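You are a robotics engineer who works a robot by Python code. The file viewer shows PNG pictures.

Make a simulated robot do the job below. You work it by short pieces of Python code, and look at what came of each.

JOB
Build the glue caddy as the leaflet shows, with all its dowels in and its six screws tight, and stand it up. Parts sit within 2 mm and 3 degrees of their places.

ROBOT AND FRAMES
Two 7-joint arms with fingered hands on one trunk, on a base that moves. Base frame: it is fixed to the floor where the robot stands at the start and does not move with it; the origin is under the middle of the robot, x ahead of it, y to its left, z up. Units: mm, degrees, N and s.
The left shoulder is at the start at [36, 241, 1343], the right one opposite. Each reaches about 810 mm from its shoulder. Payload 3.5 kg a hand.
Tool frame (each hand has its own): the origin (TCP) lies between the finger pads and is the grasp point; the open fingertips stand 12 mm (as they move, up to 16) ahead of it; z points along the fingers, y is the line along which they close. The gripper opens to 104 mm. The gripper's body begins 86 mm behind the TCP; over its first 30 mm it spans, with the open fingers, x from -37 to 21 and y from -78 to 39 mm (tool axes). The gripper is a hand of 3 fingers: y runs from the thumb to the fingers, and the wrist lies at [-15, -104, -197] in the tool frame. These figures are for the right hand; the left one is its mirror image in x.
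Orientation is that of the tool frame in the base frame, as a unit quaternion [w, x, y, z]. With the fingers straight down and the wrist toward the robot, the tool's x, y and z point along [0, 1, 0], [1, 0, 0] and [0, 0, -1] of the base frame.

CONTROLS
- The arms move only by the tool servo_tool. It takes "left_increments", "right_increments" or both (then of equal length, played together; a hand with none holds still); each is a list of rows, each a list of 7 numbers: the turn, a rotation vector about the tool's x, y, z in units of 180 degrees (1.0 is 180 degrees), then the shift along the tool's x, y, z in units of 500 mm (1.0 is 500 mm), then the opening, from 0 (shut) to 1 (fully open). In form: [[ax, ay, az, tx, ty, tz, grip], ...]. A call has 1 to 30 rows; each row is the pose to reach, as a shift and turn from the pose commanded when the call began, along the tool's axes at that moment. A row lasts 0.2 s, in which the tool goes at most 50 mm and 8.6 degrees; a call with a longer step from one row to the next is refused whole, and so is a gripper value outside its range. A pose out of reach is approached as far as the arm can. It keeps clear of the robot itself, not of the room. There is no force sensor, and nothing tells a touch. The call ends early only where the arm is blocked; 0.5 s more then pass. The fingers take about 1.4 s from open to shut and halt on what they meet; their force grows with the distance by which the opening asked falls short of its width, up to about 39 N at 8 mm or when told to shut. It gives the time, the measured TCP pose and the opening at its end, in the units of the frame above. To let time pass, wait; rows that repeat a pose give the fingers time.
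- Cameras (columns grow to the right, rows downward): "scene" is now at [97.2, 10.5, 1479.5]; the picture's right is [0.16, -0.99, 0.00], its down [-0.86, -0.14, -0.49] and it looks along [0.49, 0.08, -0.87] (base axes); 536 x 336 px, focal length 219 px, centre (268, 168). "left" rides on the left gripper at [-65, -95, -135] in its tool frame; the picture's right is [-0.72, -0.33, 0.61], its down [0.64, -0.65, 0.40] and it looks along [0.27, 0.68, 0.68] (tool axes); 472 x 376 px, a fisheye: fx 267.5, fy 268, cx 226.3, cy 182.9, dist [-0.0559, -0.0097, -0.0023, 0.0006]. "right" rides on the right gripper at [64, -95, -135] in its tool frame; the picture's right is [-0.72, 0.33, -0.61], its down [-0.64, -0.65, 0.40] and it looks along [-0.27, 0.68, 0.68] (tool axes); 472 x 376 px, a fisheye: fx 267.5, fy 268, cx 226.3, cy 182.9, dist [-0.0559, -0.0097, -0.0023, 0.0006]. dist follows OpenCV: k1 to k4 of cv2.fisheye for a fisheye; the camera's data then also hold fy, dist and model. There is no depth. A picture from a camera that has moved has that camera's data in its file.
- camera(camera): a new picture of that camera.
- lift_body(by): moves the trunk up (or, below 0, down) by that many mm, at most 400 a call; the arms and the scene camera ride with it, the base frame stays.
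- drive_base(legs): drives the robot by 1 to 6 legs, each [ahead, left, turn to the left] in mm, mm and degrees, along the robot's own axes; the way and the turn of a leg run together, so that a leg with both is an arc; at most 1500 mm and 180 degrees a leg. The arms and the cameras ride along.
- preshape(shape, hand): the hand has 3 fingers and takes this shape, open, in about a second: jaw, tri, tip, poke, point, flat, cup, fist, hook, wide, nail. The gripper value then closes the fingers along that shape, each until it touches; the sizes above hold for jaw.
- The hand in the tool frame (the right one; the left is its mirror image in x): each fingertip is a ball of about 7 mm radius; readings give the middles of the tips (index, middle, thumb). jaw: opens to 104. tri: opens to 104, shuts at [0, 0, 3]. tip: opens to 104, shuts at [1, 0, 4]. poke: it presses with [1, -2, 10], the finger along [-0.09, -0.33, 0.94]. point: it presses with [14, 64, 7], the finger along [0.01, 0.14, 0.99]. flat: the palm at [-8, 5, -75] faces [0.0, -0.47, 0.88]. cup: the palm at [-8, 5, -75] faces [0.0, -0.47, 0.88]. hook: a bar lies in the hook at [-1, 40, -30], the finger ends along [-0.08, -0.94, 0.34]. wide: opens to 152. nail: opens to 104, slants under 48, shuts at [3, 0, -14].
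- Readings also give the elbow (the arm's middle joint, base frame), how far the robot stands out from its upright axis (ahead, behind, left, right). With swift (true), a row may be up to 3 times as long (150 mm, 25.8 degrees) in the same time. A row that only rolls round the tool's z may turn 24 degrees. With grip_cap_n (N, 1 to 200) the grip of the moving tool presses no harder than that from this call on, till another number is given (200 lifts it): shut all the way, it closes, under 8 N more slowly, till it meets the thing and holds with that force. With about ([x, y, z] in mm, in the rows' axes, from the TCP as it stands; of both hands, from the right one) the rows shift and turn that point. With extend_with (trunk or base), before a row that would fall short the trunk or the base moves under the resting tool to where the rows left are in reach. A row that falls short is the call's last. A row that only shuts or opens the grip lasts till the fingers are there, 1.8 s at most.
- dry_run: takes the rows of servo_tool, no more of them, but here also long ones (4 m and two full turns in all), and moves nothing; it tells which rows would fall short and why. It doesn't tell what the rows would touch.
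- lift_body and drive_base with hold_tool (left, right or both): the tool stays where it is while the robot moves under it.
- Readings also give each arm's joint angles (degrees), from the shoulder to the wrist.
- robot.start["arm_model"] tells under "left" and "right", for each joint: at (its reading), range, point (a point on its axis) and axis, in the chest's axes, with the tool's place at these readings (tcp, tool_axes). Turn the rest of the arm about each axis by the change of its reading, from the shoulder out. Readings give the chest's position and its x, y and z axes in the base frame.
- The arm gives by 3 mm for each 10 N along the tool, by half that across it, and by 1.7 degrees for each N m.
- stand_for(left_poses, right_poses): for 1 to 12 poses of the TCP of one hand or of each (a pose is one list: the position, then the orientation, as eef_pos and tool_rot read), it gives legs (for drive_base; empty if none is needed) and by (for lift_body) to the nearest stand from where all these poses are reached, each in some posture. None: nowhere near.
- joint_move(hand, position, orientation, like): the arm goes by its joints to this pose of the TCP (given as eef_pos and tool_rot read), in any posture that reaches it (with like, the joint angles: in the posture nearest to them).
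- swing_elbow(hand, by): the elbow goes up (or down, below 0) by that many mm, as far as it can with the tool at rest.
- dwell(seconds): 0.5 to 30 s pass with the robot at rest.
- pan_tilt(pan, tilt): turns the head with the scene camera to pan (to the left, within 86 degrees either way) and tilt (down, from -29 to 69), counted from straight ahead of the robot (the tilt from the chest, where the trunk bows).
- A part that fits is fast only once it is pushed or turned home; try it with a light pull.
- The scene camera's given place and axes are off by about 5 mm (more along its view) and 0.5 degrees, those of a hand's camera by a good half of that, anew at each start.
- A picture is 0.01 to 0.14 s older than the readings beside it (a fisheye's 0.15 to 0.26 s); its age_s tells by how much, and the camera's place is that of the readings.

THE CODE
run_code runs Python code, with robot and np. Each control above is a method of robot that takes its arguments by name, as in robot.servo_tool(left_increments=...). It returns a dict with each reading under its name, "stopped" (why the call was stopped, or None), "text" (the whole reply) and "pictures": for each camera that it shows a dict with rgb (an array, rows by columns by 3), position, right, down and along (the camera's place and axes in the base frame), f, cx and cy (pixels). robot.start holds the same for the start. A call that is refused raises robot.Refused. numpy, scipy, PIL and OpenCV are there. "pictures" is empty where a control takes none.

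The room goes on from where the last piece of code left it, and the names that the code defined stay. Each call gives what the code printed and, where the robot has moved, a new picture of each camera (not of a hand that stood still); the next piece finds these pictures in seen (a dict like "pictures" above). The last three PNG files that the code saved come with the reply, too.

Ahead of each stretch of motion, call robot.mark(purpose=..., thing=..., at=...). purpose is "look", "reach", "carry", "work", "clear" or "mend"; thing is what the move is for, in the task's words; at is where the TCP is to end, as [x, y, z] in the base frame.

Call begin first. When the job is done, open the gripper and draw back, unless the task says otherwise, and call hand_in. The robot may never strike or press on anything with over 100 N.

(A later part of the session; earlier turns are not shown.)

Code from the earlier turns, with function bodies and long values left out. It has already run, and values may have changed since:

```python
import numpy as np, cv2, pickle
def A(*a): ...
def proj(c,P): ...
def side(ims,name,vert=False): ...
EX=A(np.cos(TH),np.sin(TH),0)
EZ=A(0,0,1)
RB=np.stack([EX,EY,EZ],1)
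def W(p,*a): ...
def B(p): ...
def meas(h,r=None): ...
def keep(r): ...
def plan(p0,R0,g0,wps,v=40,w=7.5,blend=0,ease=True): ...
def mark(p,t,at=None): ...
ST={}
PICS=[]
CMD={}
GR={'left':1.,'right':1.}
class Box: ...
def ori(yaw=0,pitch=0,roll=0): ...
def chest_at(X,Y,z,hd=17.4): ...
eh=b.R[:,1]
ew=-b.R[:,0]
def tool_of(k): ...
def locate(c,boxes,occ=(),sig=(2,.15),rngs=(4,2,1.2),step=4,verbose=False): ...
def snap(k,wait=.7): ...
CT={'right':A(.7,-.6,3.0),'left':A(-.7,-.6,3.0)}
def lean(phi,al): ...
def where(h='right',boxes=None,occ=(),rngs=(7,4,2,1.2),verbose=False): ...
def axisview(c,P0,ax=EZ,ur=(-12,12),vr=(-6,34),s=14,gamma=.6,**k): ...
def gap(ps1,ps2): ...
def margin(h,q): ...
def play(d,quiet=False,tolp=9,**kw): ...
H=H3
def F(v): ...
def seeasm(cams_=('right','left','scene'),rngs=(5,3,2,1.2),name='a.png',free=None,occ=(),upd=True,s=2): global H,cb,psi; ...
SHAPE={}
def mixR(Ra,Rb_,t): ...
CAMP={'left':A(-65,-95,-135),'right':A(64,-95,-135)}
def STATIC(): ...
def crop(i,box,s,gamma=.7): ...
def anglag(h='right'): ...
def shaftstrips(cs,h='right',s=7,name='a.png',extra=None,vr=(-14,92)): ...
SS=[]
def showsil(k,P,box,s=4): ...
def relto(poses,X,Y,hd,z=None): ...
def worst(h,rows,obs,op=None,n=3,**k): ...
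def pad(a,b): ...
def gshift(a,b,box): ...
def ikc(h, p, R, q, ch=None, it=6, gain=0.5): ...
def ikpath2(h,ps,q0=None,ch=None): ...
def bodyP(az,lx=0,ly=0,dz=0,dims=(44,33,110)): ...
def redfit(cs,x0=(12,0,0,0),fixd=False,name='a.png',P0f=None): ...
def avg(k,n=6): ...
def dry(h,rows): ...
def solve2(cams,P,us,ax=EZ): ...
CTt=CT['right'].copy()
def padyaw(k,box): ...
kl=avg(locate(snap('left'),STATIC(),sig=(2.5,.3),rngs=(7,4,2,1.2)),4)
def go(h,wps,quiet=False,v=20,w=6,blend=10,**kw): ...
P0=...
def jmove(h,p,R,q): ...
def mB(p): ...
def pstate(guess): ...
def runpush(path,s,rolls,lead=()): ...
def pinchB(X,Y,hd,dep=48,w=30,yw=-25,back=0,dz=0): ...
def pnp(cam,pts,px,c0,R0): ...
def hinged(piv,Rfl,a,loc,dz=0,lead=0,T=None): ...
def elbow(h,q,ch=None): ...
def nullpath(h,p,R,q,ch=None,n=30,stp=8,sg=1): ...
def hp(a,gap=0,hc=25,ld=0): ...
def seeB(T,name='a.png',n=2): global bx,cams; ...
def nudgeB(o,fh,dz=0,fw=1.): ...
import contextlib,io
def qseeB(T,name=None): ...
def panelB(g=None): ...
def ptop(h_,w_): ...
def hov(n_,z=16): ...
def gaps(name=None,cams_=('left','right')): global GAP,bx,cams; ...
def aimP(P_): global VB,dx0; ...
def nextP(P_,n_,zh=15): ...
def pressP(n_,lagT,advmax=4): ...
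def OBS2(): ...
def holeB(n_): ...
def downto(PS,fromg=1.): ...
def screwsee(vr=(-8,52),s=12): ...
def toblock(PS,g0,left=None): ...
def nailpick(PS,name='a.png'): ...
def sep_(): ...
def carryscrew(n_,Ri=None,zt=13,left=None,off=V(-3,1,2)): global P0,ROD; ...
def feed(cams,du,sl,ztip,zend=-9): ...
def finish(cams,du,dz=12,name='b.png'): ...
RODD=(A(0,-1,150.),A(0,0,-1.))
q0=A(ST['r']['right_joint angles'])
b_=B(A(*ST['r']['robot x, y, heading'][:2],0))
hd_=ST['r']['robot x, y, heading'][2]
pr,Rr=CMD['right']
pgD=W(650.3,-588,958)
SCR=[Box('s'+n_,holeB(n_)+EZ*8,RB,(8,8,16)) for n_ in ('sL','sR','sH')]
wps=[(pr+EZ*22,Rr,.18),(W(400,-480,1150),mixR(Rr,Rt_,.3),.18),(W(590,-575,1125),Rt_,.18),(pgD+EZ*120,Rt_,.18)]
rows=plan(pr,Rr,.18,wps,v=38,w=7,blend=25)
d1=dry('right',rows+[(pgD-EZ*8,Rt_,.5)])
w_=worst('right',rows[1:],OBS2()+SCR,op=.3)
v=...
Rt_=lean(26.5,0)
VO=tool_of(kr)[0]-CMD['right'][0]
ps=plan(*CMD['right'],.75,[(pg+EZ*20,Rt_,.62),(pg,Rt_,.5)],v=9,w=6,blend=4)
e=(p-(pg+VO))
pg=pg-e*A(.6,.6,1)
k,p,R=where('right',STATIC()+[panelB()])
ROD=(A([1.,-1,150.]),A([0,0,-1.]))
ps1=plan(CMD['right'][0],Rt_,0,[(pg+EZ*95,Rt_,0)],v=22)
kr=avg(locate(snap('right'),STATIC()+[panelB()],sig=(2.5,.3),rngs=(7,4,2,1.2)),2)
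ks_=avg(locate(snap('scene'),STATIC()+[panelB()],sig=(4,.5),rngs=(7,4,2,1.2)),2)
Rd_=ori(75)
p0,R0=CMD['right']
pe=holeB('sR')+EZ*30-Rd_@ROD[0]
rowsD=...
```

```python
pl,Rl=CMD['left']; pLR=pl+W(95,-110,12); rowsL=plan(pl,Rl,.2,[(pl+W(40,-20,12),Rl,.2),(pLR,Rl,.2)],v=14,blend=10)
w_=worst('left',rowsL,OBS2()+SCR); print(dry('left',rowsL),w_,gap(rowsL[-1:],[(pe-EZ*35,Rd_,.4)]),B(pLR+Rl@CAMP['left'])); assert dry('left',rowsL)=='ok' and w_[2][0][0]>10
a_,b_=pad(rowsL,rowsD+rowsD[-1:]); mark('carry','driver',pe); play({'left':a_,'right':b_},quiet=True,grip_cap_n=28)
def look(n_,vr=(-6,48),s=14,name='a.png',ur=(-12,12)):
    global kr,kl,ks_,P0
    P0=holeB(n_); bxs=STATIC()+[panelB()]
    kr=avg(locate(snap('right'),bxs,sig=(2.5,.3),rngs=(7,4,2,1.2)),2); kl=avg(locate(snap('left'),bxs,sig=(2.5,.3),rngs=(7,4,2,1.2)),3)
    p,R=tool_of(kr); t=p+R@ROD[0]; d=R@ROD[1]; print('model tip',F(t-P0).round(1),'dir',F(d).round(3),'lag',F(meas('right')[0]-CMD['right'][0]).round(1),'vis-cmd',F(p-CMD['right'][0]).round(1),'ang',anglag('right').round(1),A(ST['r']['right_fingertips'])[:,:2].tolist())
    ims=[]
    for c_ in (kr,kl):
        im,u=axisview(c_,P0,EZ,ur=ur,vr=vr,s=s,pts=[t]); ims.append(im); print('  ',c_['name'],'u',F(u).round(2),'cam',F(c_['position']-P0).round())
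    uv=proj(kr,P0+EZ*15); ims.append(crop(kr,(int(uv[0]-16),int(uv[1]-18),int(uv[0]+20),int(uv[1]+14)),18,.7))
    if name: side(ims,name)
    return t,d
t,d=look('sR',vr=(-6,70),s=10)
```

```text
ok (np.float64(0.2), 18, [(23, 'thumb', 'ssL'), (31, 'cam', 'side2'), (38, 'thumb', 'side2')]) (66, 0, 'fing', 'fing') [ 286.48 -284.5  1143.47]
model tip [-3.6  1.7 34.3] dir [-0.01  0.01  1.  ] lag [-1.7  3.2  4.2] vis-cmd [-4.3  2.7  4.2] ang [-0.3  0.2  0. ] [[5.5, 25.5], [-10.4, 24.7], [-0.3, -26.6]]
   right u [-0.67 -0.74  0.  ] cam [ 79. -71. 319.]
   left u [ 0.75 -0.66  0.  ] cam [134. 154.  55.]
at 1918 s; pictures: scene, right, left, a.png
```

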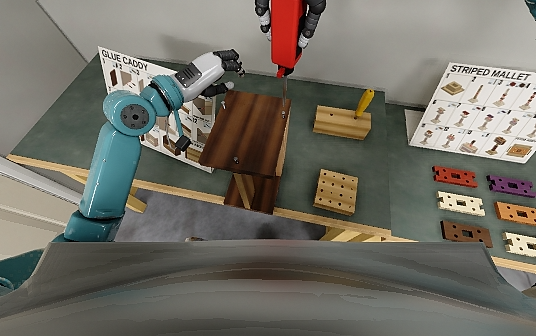

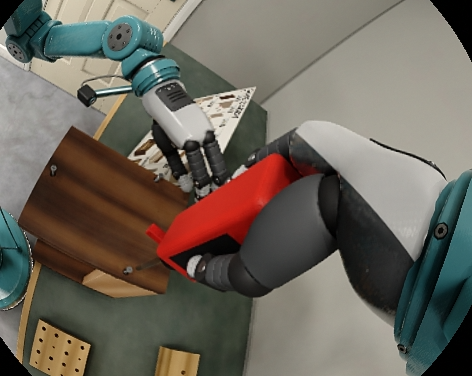

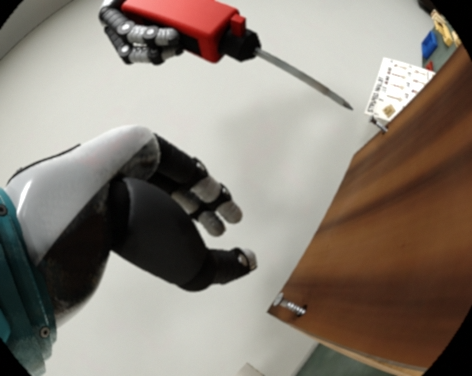

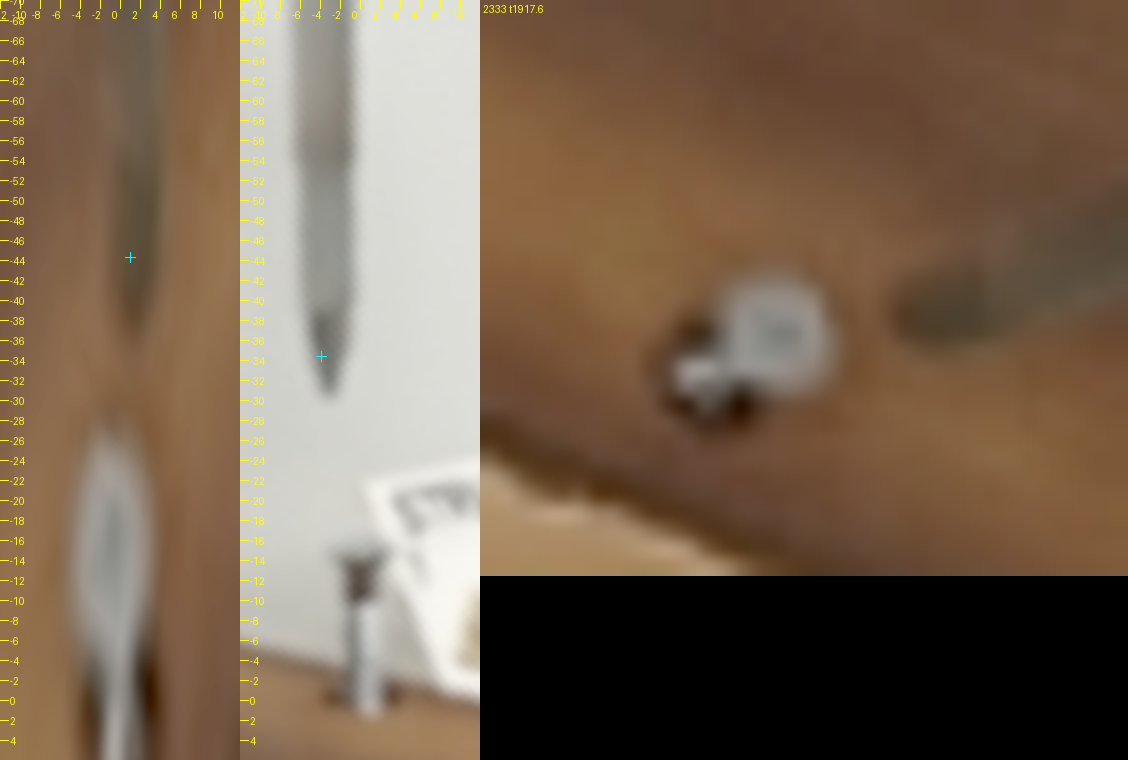

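```python
def settip(du,z):
    global ROD
    p,R=tool_of(kr); t=P0+solve2((kr,kl),P0,du)+EZ*z; ROD=(R.T@(t-p),ROD[1]); print('ROD',ROD[0].round(1))
def tipv():
    k,p,R=where('right',STATIC()+[panelB()]); return p+R@ROD[0]
def tipto(tgt,n=3,it=2,tol=.6):
    for i in range(it):
        e=tipv()-tgt; pc,Rc=CMD['right']
        if i and np.linalg.norm(e*A(1,1,.5))<tol: break
        g_=1. if i==0 else .8
        play({'right':[(pc-e*g_*f_,Rc,0) for f_ in (list(np.sin(np.linspace(0,np.pi/2,n+1))[1:])+[1] if i==0 else [.7,1,1])]},quiet=True)
    print('tip err',F(tipv()-tgt).round(1))
settip((1.5,-3.1),30); HD=P0+solve2((kr,kl),P0,(-.7,.3))+EZ*15.3; print('head',F(HD-P0))
mark('work','screw',HD+EZ*150); tipto(HD+EZ*2.5,n=4,it=3); t,d=look('sR',vr=(-4,34),s=18)
```

```text
ROD [  1.1  -1.8 154.3]
head [ 0.68  0.33 15.3 ]
tip err [ 0.5  0.2 -0.2]
model tip [ 1.2  0.6 17.6] dir [-0.    0.01  1.  ] lag [-2.6  2.6  4.3] vis-cmd [-4.5  3.2  3.7] ang [-0.3  0.1  0.1] [[5.5, 25.5], [-10.4, 24.7], [-0.3, -26.6]]
   right u [-0.65 -0.76  0.  ] cam [ 83. -71. 307.]
   left u [ 0.75 -0.66  0.  ] cam [134. 154.  55.]
at 1920 s; pictures: scene, right, a.png
```

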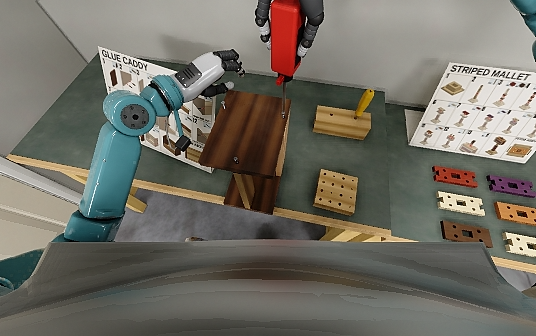

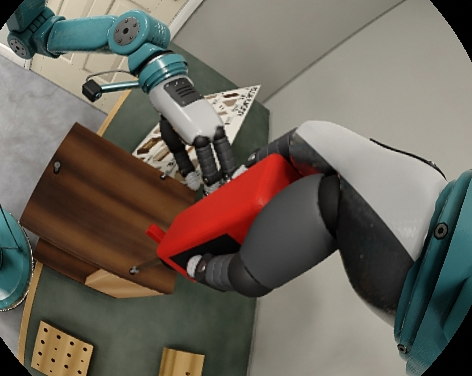

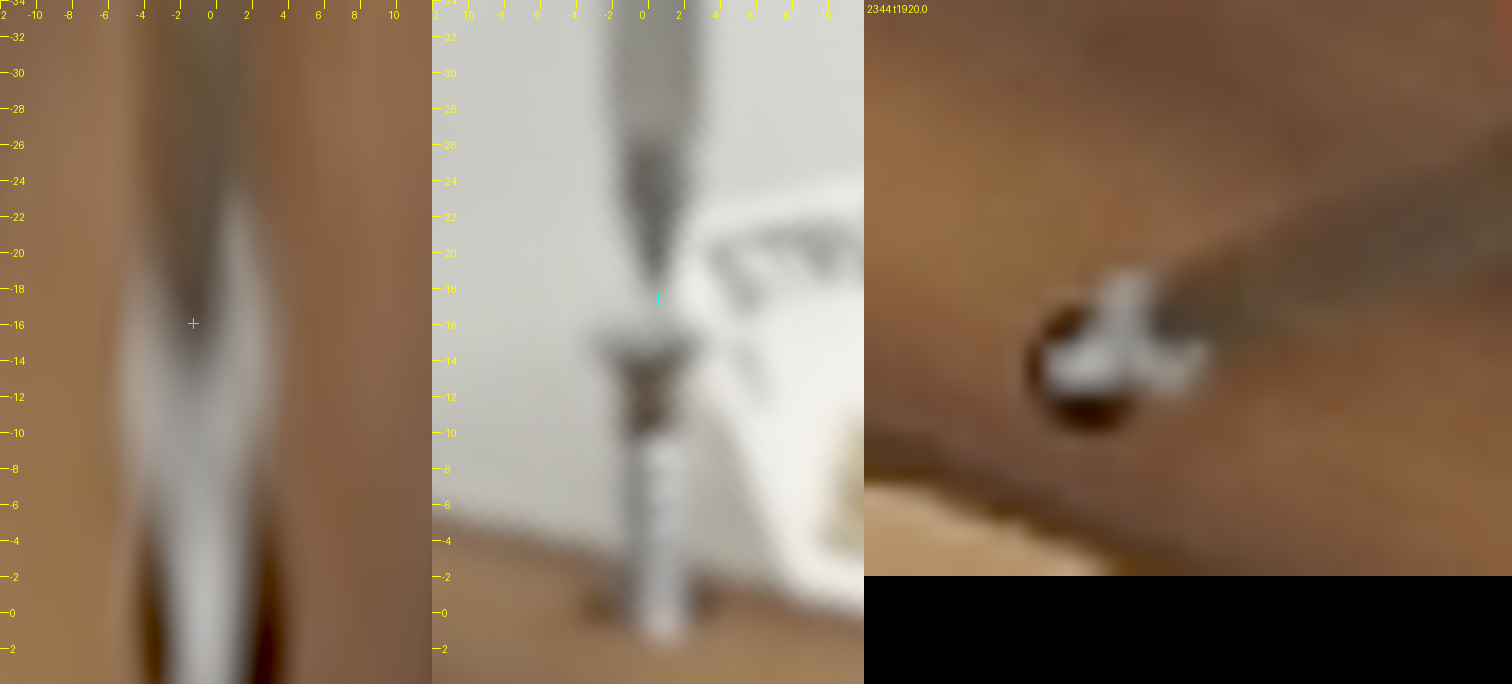

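```python
TRK={}
def drv(da,rate=1.5,hold=2,fix=.6):
    pc,Rc=CMD['right']; k,p,R=where('right',STATIC()+[panelB()]); e=(p-TRK['p'])*A(1,1,0); n=max(1,int(round(abs(da)/rate)))
    p1=pc-EZ*da-e*fix
    play({'right':[(pc+(p1-pc)*f_,Rc,0) for f_ in list(np.linspace(0,1,n+1)[1:])+[1]*hold]},quiet=True,tolp=40,grip_cap_n=200)
    k,p,R=where('right',STATIC()+[panelB()]); lag=(p-CMD['right'][0])[2]-TRK['l0']
    print('  down',round(TRK['p'][2]-p[2],1),'load',round(lag,1),'side',F((p-TRK['p'])*A(1,1,0))[:2].round(1),'ang',anglag('right').round(1),A(ST['r']['right_fingertips'])[:,:2].round().astype(int).tolist()); return TRK['p'][2]-p[2],lag
def starttrk():
    p,R=tool_of(kr); TRK['p']=p.copy(); TRK['l0']=(p-CMD['right'][0])[2]
starttrk(); mark('work','screw',CMD['right'][0]-EZ*24)
drv(6.5,rate=2,hold=1,fix=0); t,d=look('sR',vr=(-4,26),s=18,name='b.png')
for da in (6,5):
    dn,ld=drv(da)
t,d=look('sR',vr=(-4,26),s=18)
```

```text
down 5.4 load 1.1 side [ 0.1 -0.1] ang [-0.3  0.1  0.1] [[10, 24], [-9, 25], [0, -27]]
model tip [ 1.2  0.6 12.2] dir [-0.    0.01  1.  ] lag [-3.5  3.8  5.6] vis-cmd [-4.4  3.2  4.8] ang [-0.3  0.1  0.1] [[9.8, 24.4], [-8.8, 25.0], [-0.3, -26.6]]
   right u [-0.65 -0.76  0.  ] cam [ 83. -71. 301.]
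   left u [ 0.75 -0.66  0.  ] cam [134. 154.  55.]
  down 7.7 load 4.8 side [ 0.9 -1. ] ang [-0.1  0.   0.2] [[8, 23], [-11, 24], [-1, -27]]
  down 11.6 load 5.9 side [ 1.  -0.1] ang [-0.2 -0.   0.5] [[1, 24], [-12, 20], [8, -27]]
model tip [1.7 0.4 5.2] dir [-0.    0.01  1.  ] lag [-0.1  1.7  9.9] vis-cmd [-2.9  2.3  8.9] ang [-0.2 -0.   0.5] [[1.4, 24.2], [-11.7, 19.5], [8.4, -26.6]]
   right u [-0.65 -0.76  0.  ] cam [ 84. -72. 294.]
   left u [ 0.75 -0.66  0.  ] cam [135. 154.  55.]
at 1931 s; pictures: scene, right, b.png, a.png
```

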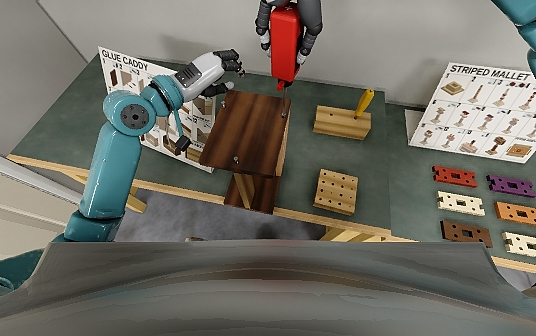

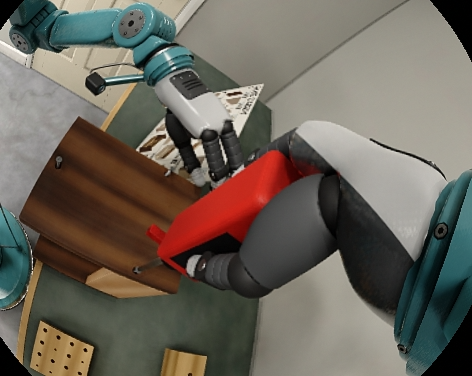

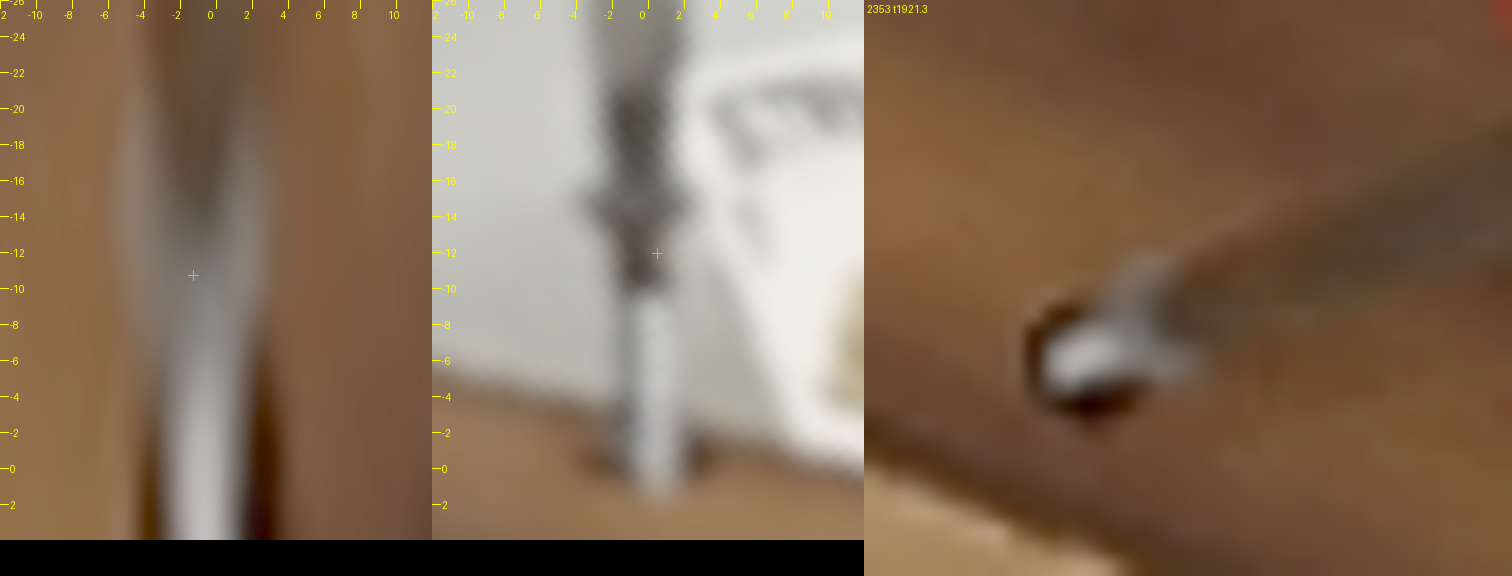

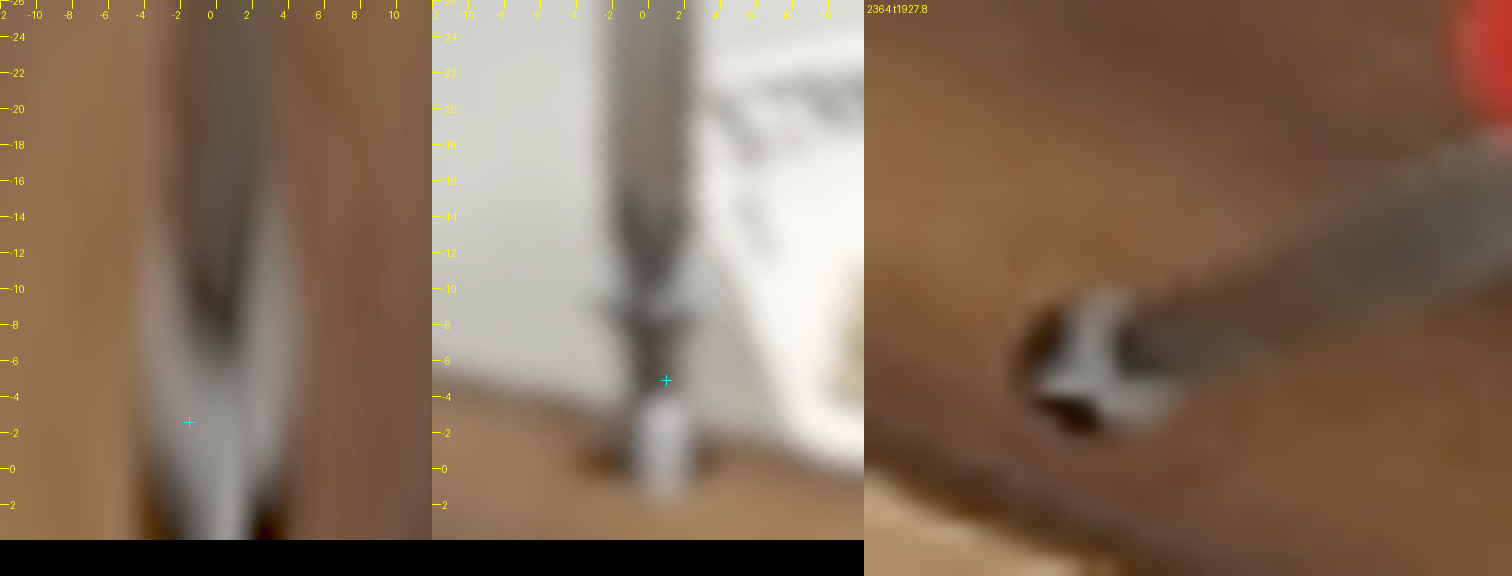

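```python
for da in (4,4,4):
    dn,ld=drv(da)
    if ld>13: break
t,d=look('sR',vr=(-6,20),s=18); gaps()
```

```text
down 14.1 load 7.4 side [-0.3  0.6] ang [-0.2  0.1  0.5] [[6, 24], [-9, 25], [0, -26]]
  down 17.1 load 8.4 side [0.3 0.6] ang [-0.1 -0.1  0.6] [[6, 24], [-10, 26], [-3, -25]]
  down 20.1 load 9.4 side [-0.4 -0.2] ang [-0.  -0.1  0.7] [[6, 24], [-11, 25], [0, -26]]
model tip [ 0.3  0.4 -3.6] dir [-0.  0.  1.] lag [-1.   2.8 14.3] vis-cmd [-3.5  2.4 12.1] ang [-0.  -0.1  0.7] [[6.3, 24.1], [-11.2, 25.1], [-0.4, -26.1]]
   right u [-0.66 -0.75  0.  ] cam [ 83. -73. 285.]
   left u [ 0.75 -0.66  0.  ] cam [135. 154.  55.]
gaps rR,rL,hd [2.6 2.6 2.2] xy [ 0.7 -0.2]
at 1945 s; pictures: scene, right, a.png
```

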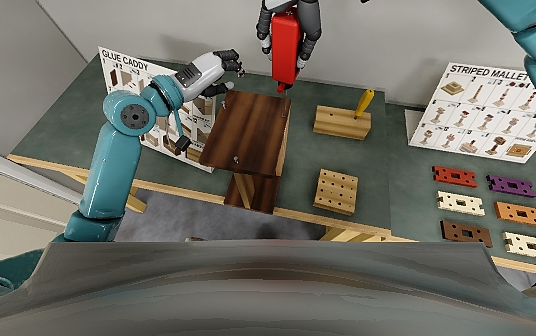

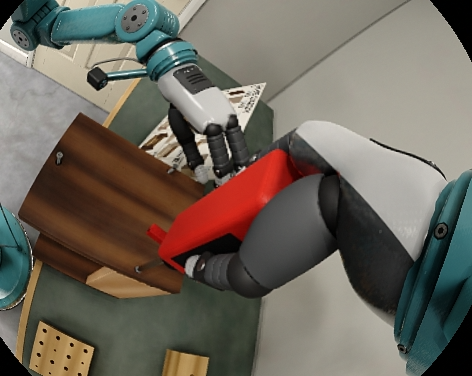

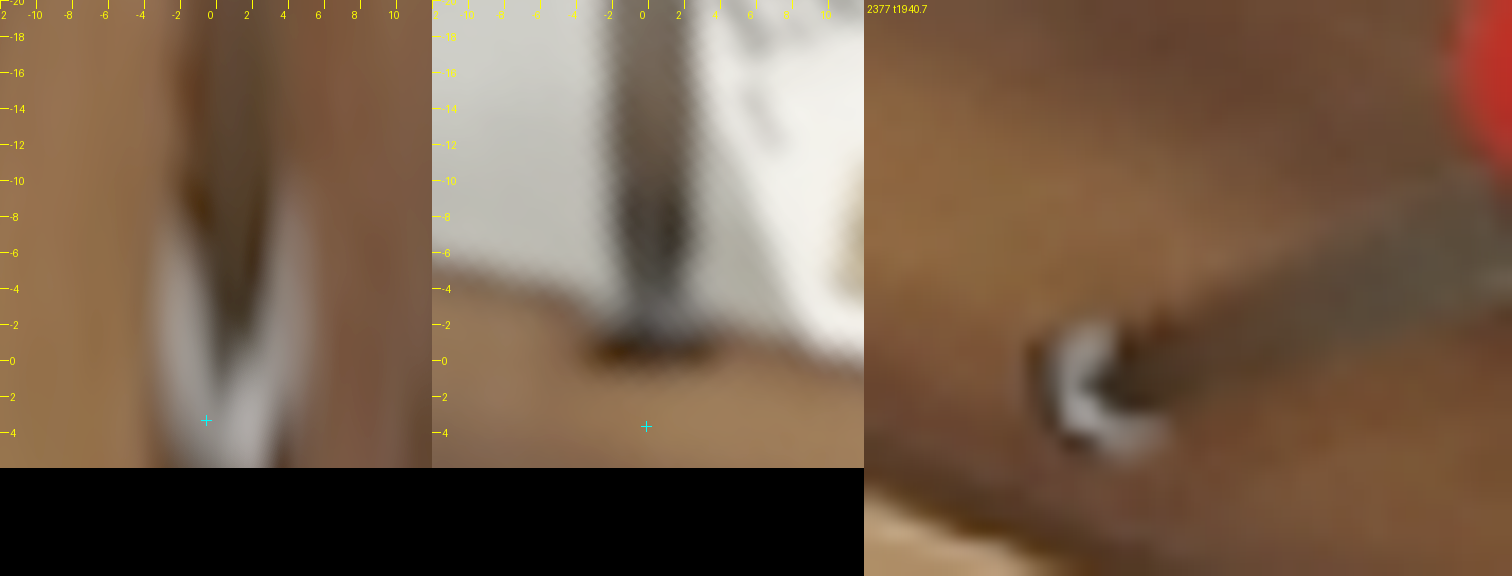

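```python
GAP=A(3.8,3.5,3.3)
for da in (3.5,3.5,3):
    dn,ld=drv(da)
    if ld>15: break
t,d=look('sR',vr=(-8,16),s=18,name='b.png')
def gapview(name='a.png'):
    side([crop(kr,(60,230,200,320),7,.55),crop(avg(snap('scene'),3),(262,90,312,200),6,.7)],name)
gapview()
```

```text
down 22.9 load 10.1 side [0.7 1. ] ang [0.  0.1 0.9] [[3, 23], [-11, 25], [-6, -25]]
  down 26.1 load 10.4 side [-0.2  1.2] ang [ 0.5 -0.   0.9] [[2, 23], [-11, 27], [-9, -25]]
  down 28.6 load 10.9 side [-0.1  0.4] ang [ 0.9 -0.5  1. ] [[2, 20], [-11, 27], [-17, -26]]
model tip [ -1.    3.5 -11.1] dir [ 0.01 -0.01  1.  ] lag [-1.4  4.2 15.2] vis-cmd [-4.   4.  14.2] ang [ 0.9 -0.5  1. ] [[2.1, 20.2], [-11.4, 26.6], [-16.7, -25.5]]
   right u [-0.66 -0.75  0.  ] cam [ 84. -74. 276.]
   left u [ 0.75 -0.66  0.  ] cam [135. 154.  55.]
at 1954 s; pictures: scene, right, b.png, a.png
```

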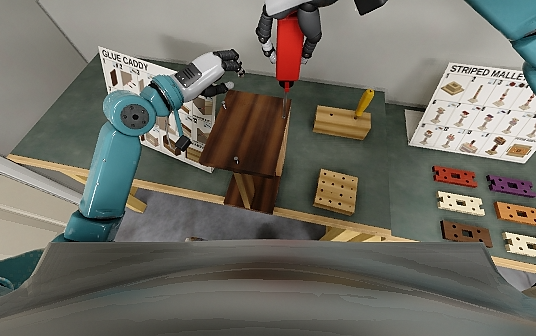

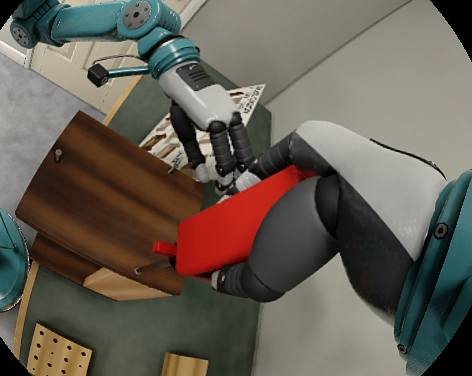

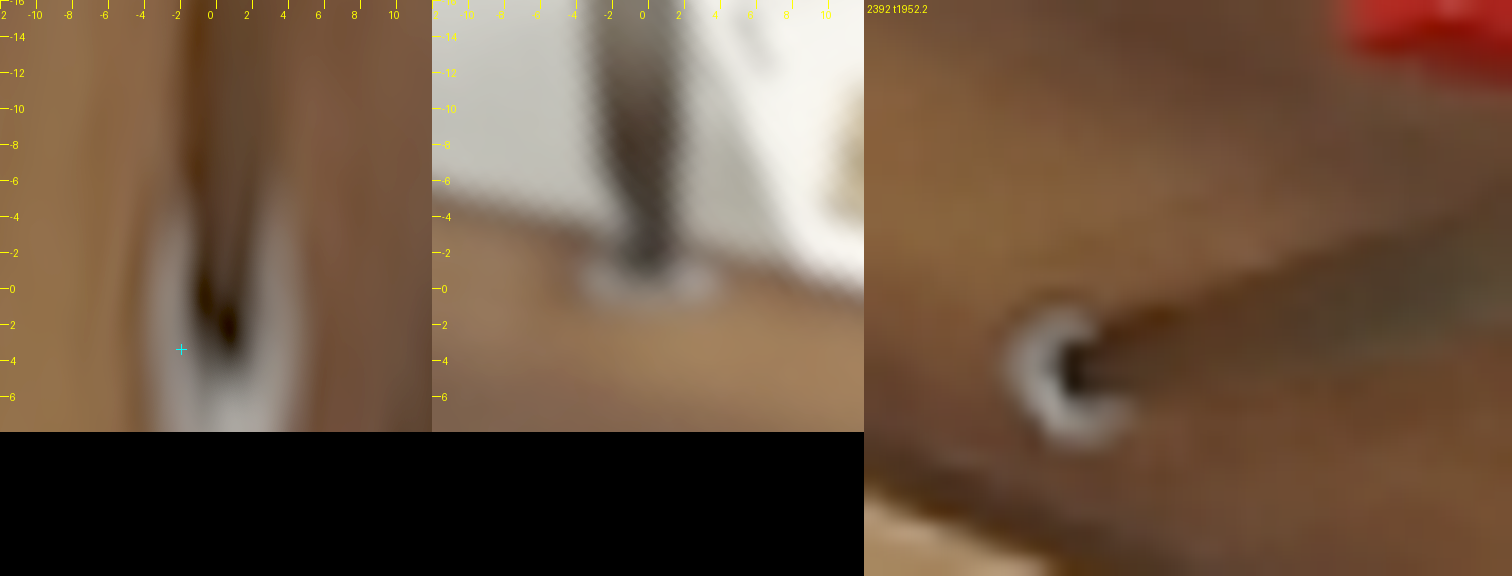

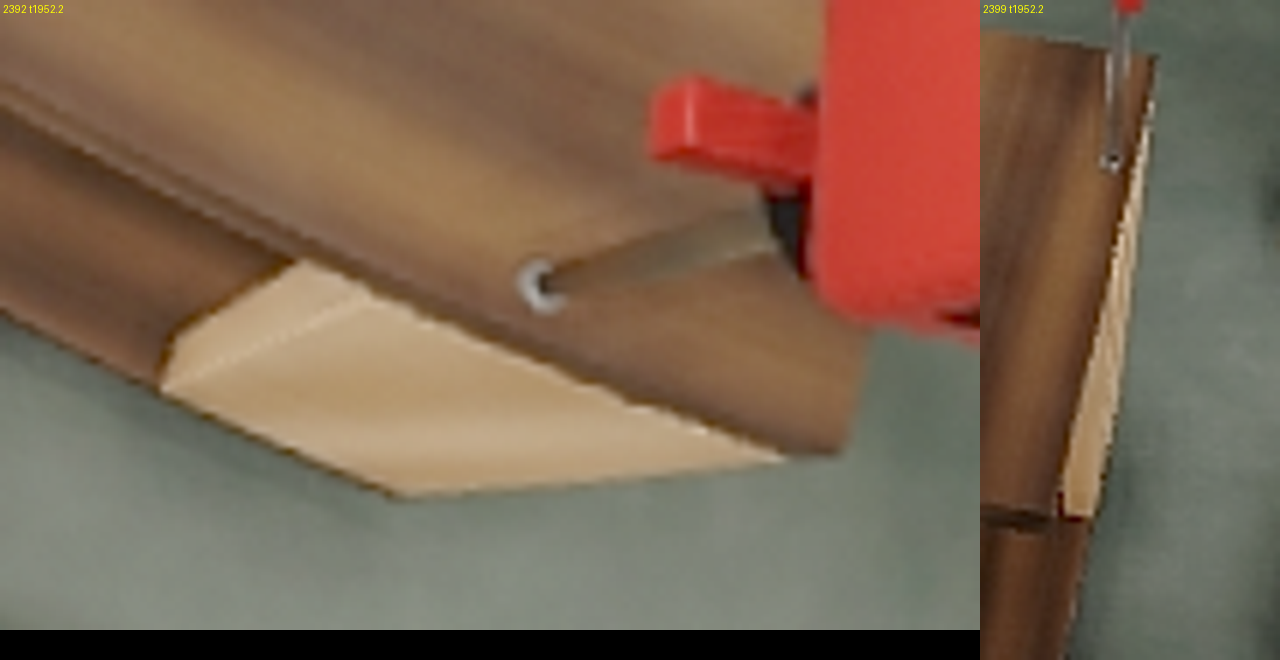

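```python
pc,Rc=CMD['right']; play({'right':[(pc+EZ*3.5,Rc,0),(pc+EZ*7,Rc,0)]},quiet=True,tolp=40); print(A(ST['r']['right_fingertips']).tolist(),F(meas('right')[0]-CMD['right'][0]))
k0=[c for c in PICS if c.get('name')=='left' and 1917<c['t']<1921][-1]; k1=avg(snap('left'),3); print(k0['t'])
for nm,bx_ in (('far-right corner',(335,125,385,175)),('near-right edge',(410,50,460,100)),('sL corner',(255,285,310,335)),('far stuff',(385,5,460,60)),('table/leaflet',(230,345,330,376))):
    try: print(nm,A(gshift(k0,k1,bx_)).round(2))
    except Exception as e: print(nm,e)
print('px per mm down at sR',proj(kl,P0-EZ)-proj(kl,P0),'at sL',proj(kl,holeB('sL')-EZ)-proj(kl,holeB('sL')))
side([crop(k0,(340,90,420,170),8,.8),crop(k1,(340,90,420,170),8,.8)],'a.png'); side([crop(k0,(255,285,400,376),5,.6),crop(k1,(255,285,400,376),5,.6)],'b.png')
```

```text
[[2.1, 20.2, 3.1], [-11.4, 26.6, 3.4], [-15.7, -25.7, 0.4]] [-2.59  3.16  8.61]
1920.0
far-right corner setting an array element with a sequence. The requested array has an inhomogeneous shape after 1 dimensions. The detected shape was (2,) + inhomogeneous part.
near-right edge setting an array element with a sequence. The requested array has an inhomogeneous shape after 1 dimensions. The detected shape was (2,) + inhomogeneous part.
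sL corner setting an array element with a sequence. The requested array has an inhomogeneous shape after 1 dimensions. The detected shape was (2,) + inhomogeneous part.
far stuff setting an array element with a sequence. The requested array has an inhomogeneous shape after 1 dimensions. The detected shape was (2,) + inhomogeneous part.
table/leaflet setting an array element with a sequence. The requested array has an inhomogeneous shape after 1 dimensions. The detected shape was (2,) + inhomogeneous part.
px per mm down at sR [0.93 0.8 ] at sL [1.39 0.83]
at 1955 s; pictures: scene, a.png, b.png
```

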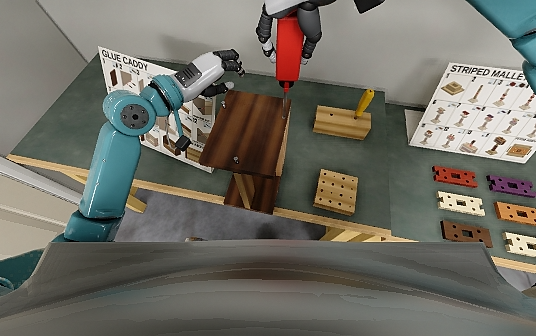

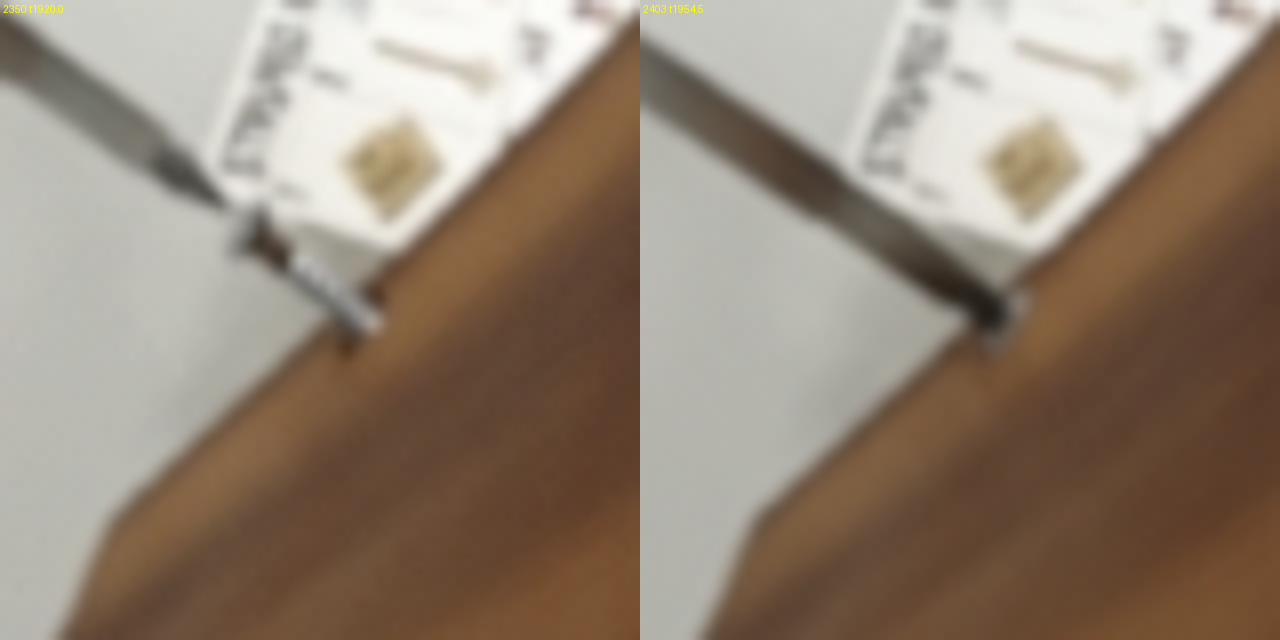

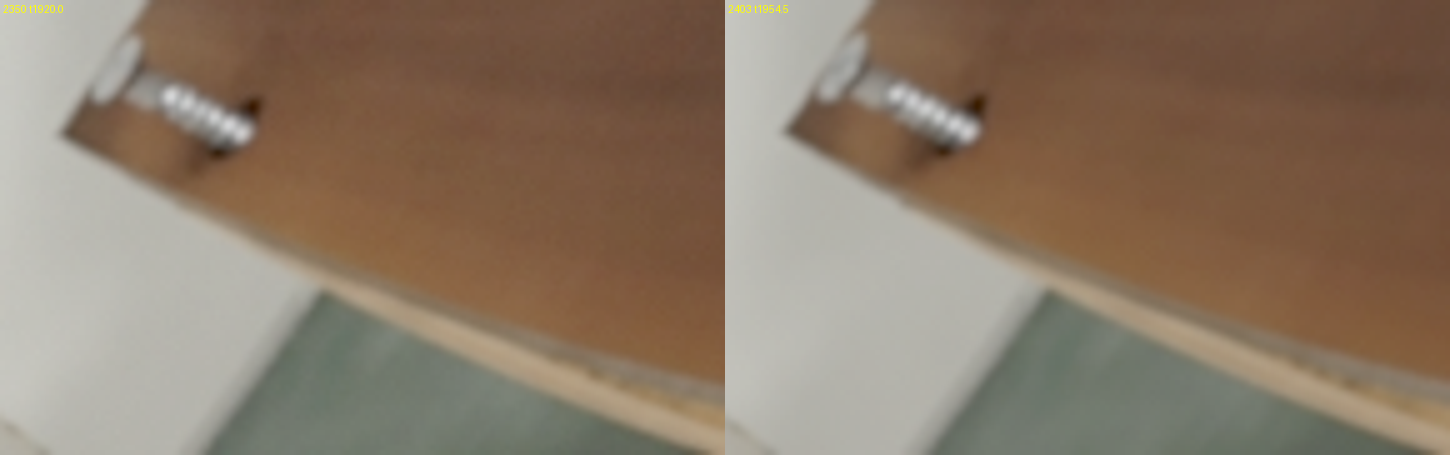

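```python
def twist():
    ft=A(ST['r']['right_fingertips']); return round(float(np.degrees(np.arctan2(ft[1,1]-ft[0,1],ft[0,0]-ft[1,0])))),ft[:,:2].round().astype(int).tolist()
def edge_dz(k0,k1,P_,box):
    s_=A(gshift(k0,k1,box)[0]); v=proj(kl,P_-EZ)-proj(kl,P_); return round(float(s_@v/(v@v)),2)
print(gshift(k0,k1,(335,135,362,172)))
def tighten(steps,boxq,Pq,l0=4.2,lmax=17.5,ease=True):
    out=[]; tot=0
    for da in steps:
        pc,Rc=CMD['right']; n=max(1,int(round(da/2.5)))
        play({'right':[(pc-EZ*da*f_,Rc,0) for f_ in list(np.linspace(0,1,n+1)[1:])+[1,1]]},quiet=True,tolp=40,grip_cap_n=200); tot+=da
        tw,ft=twist(); ld=(meas('right')[0]-CMD['right'][0])[2]-l0; kk=snap('left'); out.append(kk)
        print('  +',da,'load',round(ld,1),'z',round(meas('right')[0][2],1),'twist',tw,ft,'ang',anglag('right').round(1))
        if abs(tw)>42 or abs(ft[2][0])>23 or ld>lmax: break
    if ease:
        pc,Rc=CMD['right']; e=max(0,ld-2.5); play({'right':[(pc+EZ*e*f_,Rc,0) for f_ in (.35,.7,1)]},quiet=True,tolp=40); print('  eased',twist())
    return out
mark('work','screw',CMD['right'][0]-EZ*16)
ks=tighten([8,2.5,2.5,2.5],None,None); k2=avg(snap('left'),3)
for kk in ks+[k2]: print(gshift(k0,kk,(335,140,358,172)))
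side([crop(k0,(340,90,420,170),7,.8),crop(k2,(340,90,420,170),7,.8)],'a.png')
```

```text
(array([0.33, 0.19], dtype=float32), 0.999)
  + 8 load 9.2 z 1231.4 twist 26 [[2, 21], [-10, 27], [-19, -23]] ang [ 0.9 -0.3  0.8]
  + 2.5 load 12.2 z 1231.9 twist 30 [[2, 20], [-10, 27], [-21, -25]] ang [ 1.1 -0.4  1.2]
  + 2.5 load 12.9 z 1230.1 twist 28 [[3, 20], [-10, 27], [-22, -23]] ang [ 1.3 -0.6  1.2]
  + 2.5 load 13.0 z 1227.7 twist 32 [[3, 20], [-9, 28], [-23, -24]] ang [ 1.3 -0.4  1.4]
  eased (24, [[4, 20], [-10, 26], [-20, -24]])
(array([0.46, 0.47], dtype=float32), 0.995)
(array([0.04, 1.97], dtype=float32), 0.999)
(array([1.3 , 1.16], dtype=float32), 0.999)
(array([1.82, 1.62], dtype=float32), 0.999)
(array([1.86, 1.65], dtype=float32), 0.999)
at 1961 s; pictures: scene, right, a.png
```

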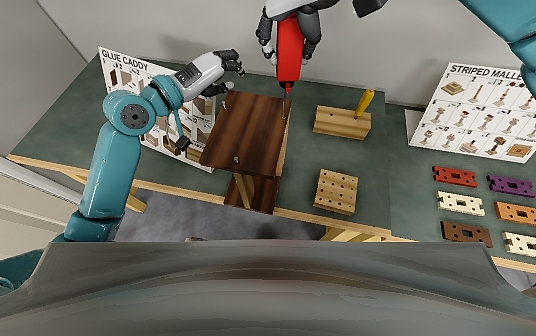

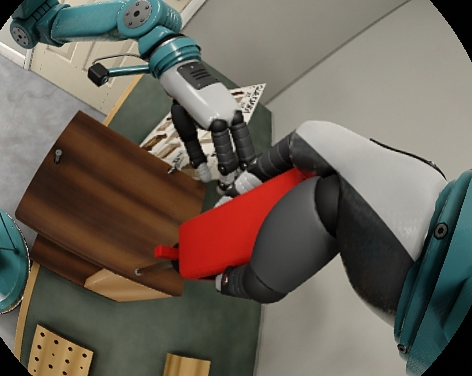

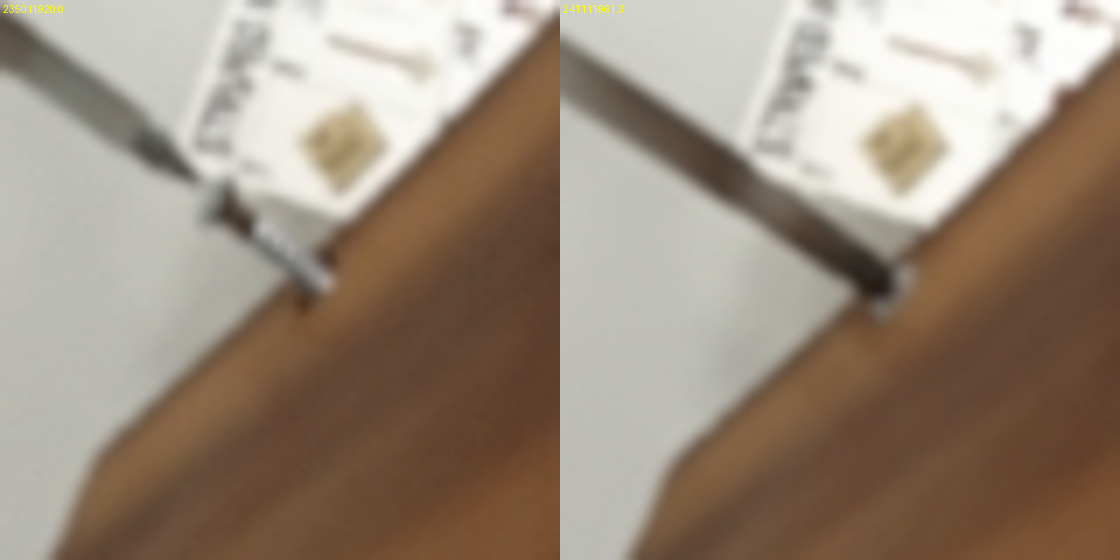

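```python
def tighten(steps,k0,box,l0=4.2,lmax=17.,pxmm=1.23):
    out=[]; prev=-9; same=0
    for i,da in enumerate(steps):
        pc,Rc=CMD['right']; n=max(1,int(round(da/2.5)))
        play({'right':[(pc-EZ*da*f_,Rc,0) for f_ in list(np.linspace(0,1,n+1)[1:])+[1,1]]},quiet=True,tolp=40,grip_cap_n=200)
        tw,ft=twist(); ld=(meas('right')[0]-CMD['right'][0])[2]-l0; kk=snap('left'); out.append(kk); sh=np.linalg.norm(gshift(k0,kk,box)[0])/pxmm
        print('  +',da,'load',round(ld,1),'z',round(meas('right')[0][2],1),'sunk',round(sh,2),'twist',tw,ft,'ang',anglag('right').round(1))
        if abs(tw)>44 or abs(ft[2][0])>29 or ld>lmax: break
    pc,Rc=CMD['right']; e=max(0,ld-2.); play({'right':[(pc+EZ*e*f_,Rc,0) for f_ in (.35,.7,1)]},quiet=True,tolp=40); print('  eased',twist())
    return out
ks=tighten([10.5,2,2,2,2],k0,(335,140,358,172)); k2=avg(snap('left'),3); print(gshift(k0,k2,(335,140,358,172)),gshift(k0,k2,(258,300,280,325)))
side([crop(k0,(340,90,420,170),7,.8),crop(k2,(340,90,420,170),7,.8)],'a.png')
```

```text
+ 10.5 load 12.9 z 1227.6 sunk 3.39 twist 36 [[3, 18], [-9, 27], [-23, -24]] ang [ 1.2 -0.4  1.3]
  + 2 load 14.9 z 1227.6 sunk 3.45 twist 38 [[3, 18], [-9, 27], [-24, -24]] ang [ 1.2 -0.5  1.4]
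  + 2 load 16.4 z 1227.1 sunk 4.3 twist 41 [[3, 18], [-9, 28], [-24, -24]] ang [ 1.4 -0.5  1.4]
  + 2 load 17.9 z 1226.6 sunk 4.72 twist 41 [[3, 18], [-9, 28], [-25, -23]] ang [ 1.4 -0.5  1.5]
  eased (29, [[3, 20], [-10, 28], [-19, -25]])
(array([2.27, 4.95], dtype=float32), 0.997) (array([ 3.7 , -0.16], dtype=float32), 0.954)
at 1968 s; pictures: scene, a.png
```

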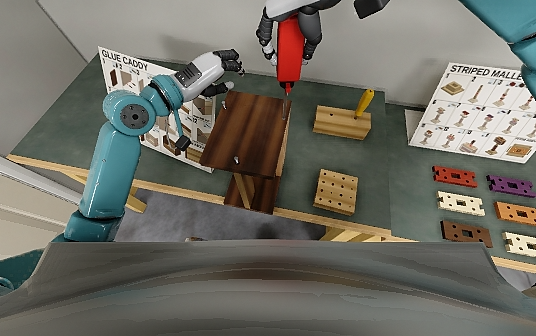

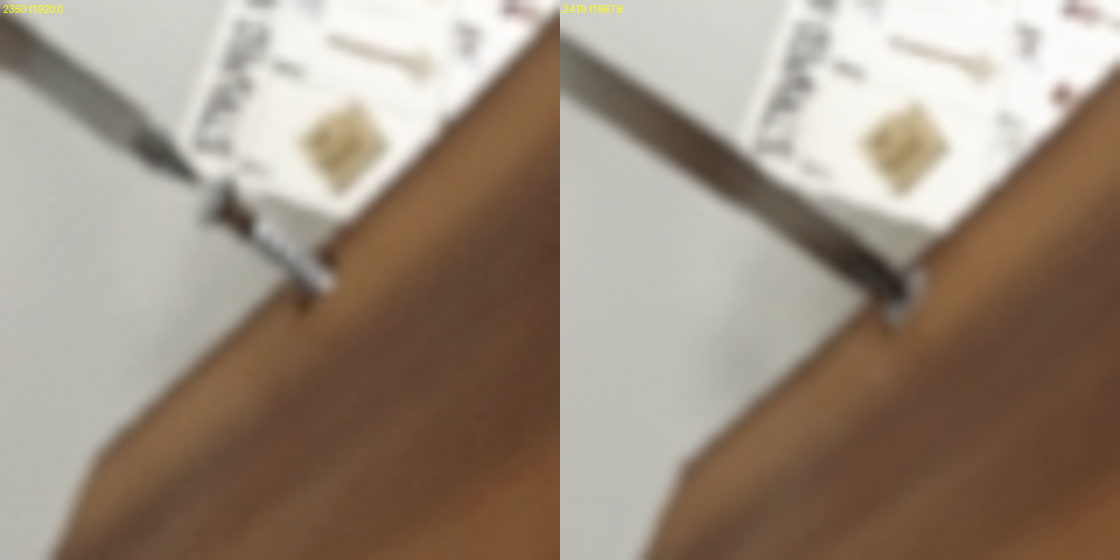

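```python
pc,Rc=CMD['right']; mark('clear','screw',pc+EZ*40)
pl,Rl=CMD['left']; pLL=pl+W(15,125,-22); rowsL=[(pl,Rl,.2)]+plan(pl,Rl,.2,[(pl+W(8,70,0),Rl,.2),(pLL,Rl,.2)],v=24,blend=15); w_=worst('left',rowsL,OBS2()+SCR[:1]+SCR[2:]); print(dry('left',rowsL),w_,B(pLL+Rl@CAMP['left'])); assert dry('left',rowsL)=='ok' and w_[2][0][0]>8
rowsR=[(pc+EZ*z_,Rc,0) for z_ in (3,7,13,22,32,40,44)]; a_,b_=pad(rowsL,rowsR); play({'left':a_,'right':b_},quiet=True,grip_cap_n=200); print(twist())
GAP=A(.4,3.,2.5)
with contextlib.redirect_stdout(io.StringIO()): cams=seeasm(name=None,free=dict(AX=3,AY=3,Aa=3),occ=[panelB()],rngs=(8,5,3,2,1.2))
print({k_:round(float(H[k_]),1) for k_ in ('AX','AY','Aa')}); Rt=np.stack([eh,-ew,EZ],1); gaps('b.png',('left','right','scene'))
bxs=STATIC()+[panelB()]; kr,kl,ks_=[avg(locate(snap(c_),bxs,sig=(2.5 if c_!='scene' else 4,.3),rngs=(7,4,2,1.2)),2) for c_ in ('right','left','scene')]
t,d=shaftstrips([kr,kl,ks_],vr=(-16,90),s=7); print([(F(u_).round(2)) for c_,u_ in SS[:3]])
```

```text
ok (np.float64(0.1), 25, [(24, 'thumb', 'ssL'), (31, 'cam', 'side2'), (39, 'thumb', 'side2')]) [ 301.48 -159.5  1121.47]
(36, [[3, 18], [-10, 28], [-23, -24]])
{'AX': 372.5, 'AY': -371.5, 'Aa': -0.7}
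gaps rR,rL,hd [0.  1.3 0.3] xy [ 0.5 -0.1]
[array([-0.66, -0.75,  0.  ]), array([ 0.92, -0.39,  0.01]), array([-0.13, -0.99,  0.01])]
at 1970 s; pictures: scene, right, left, a.png
```

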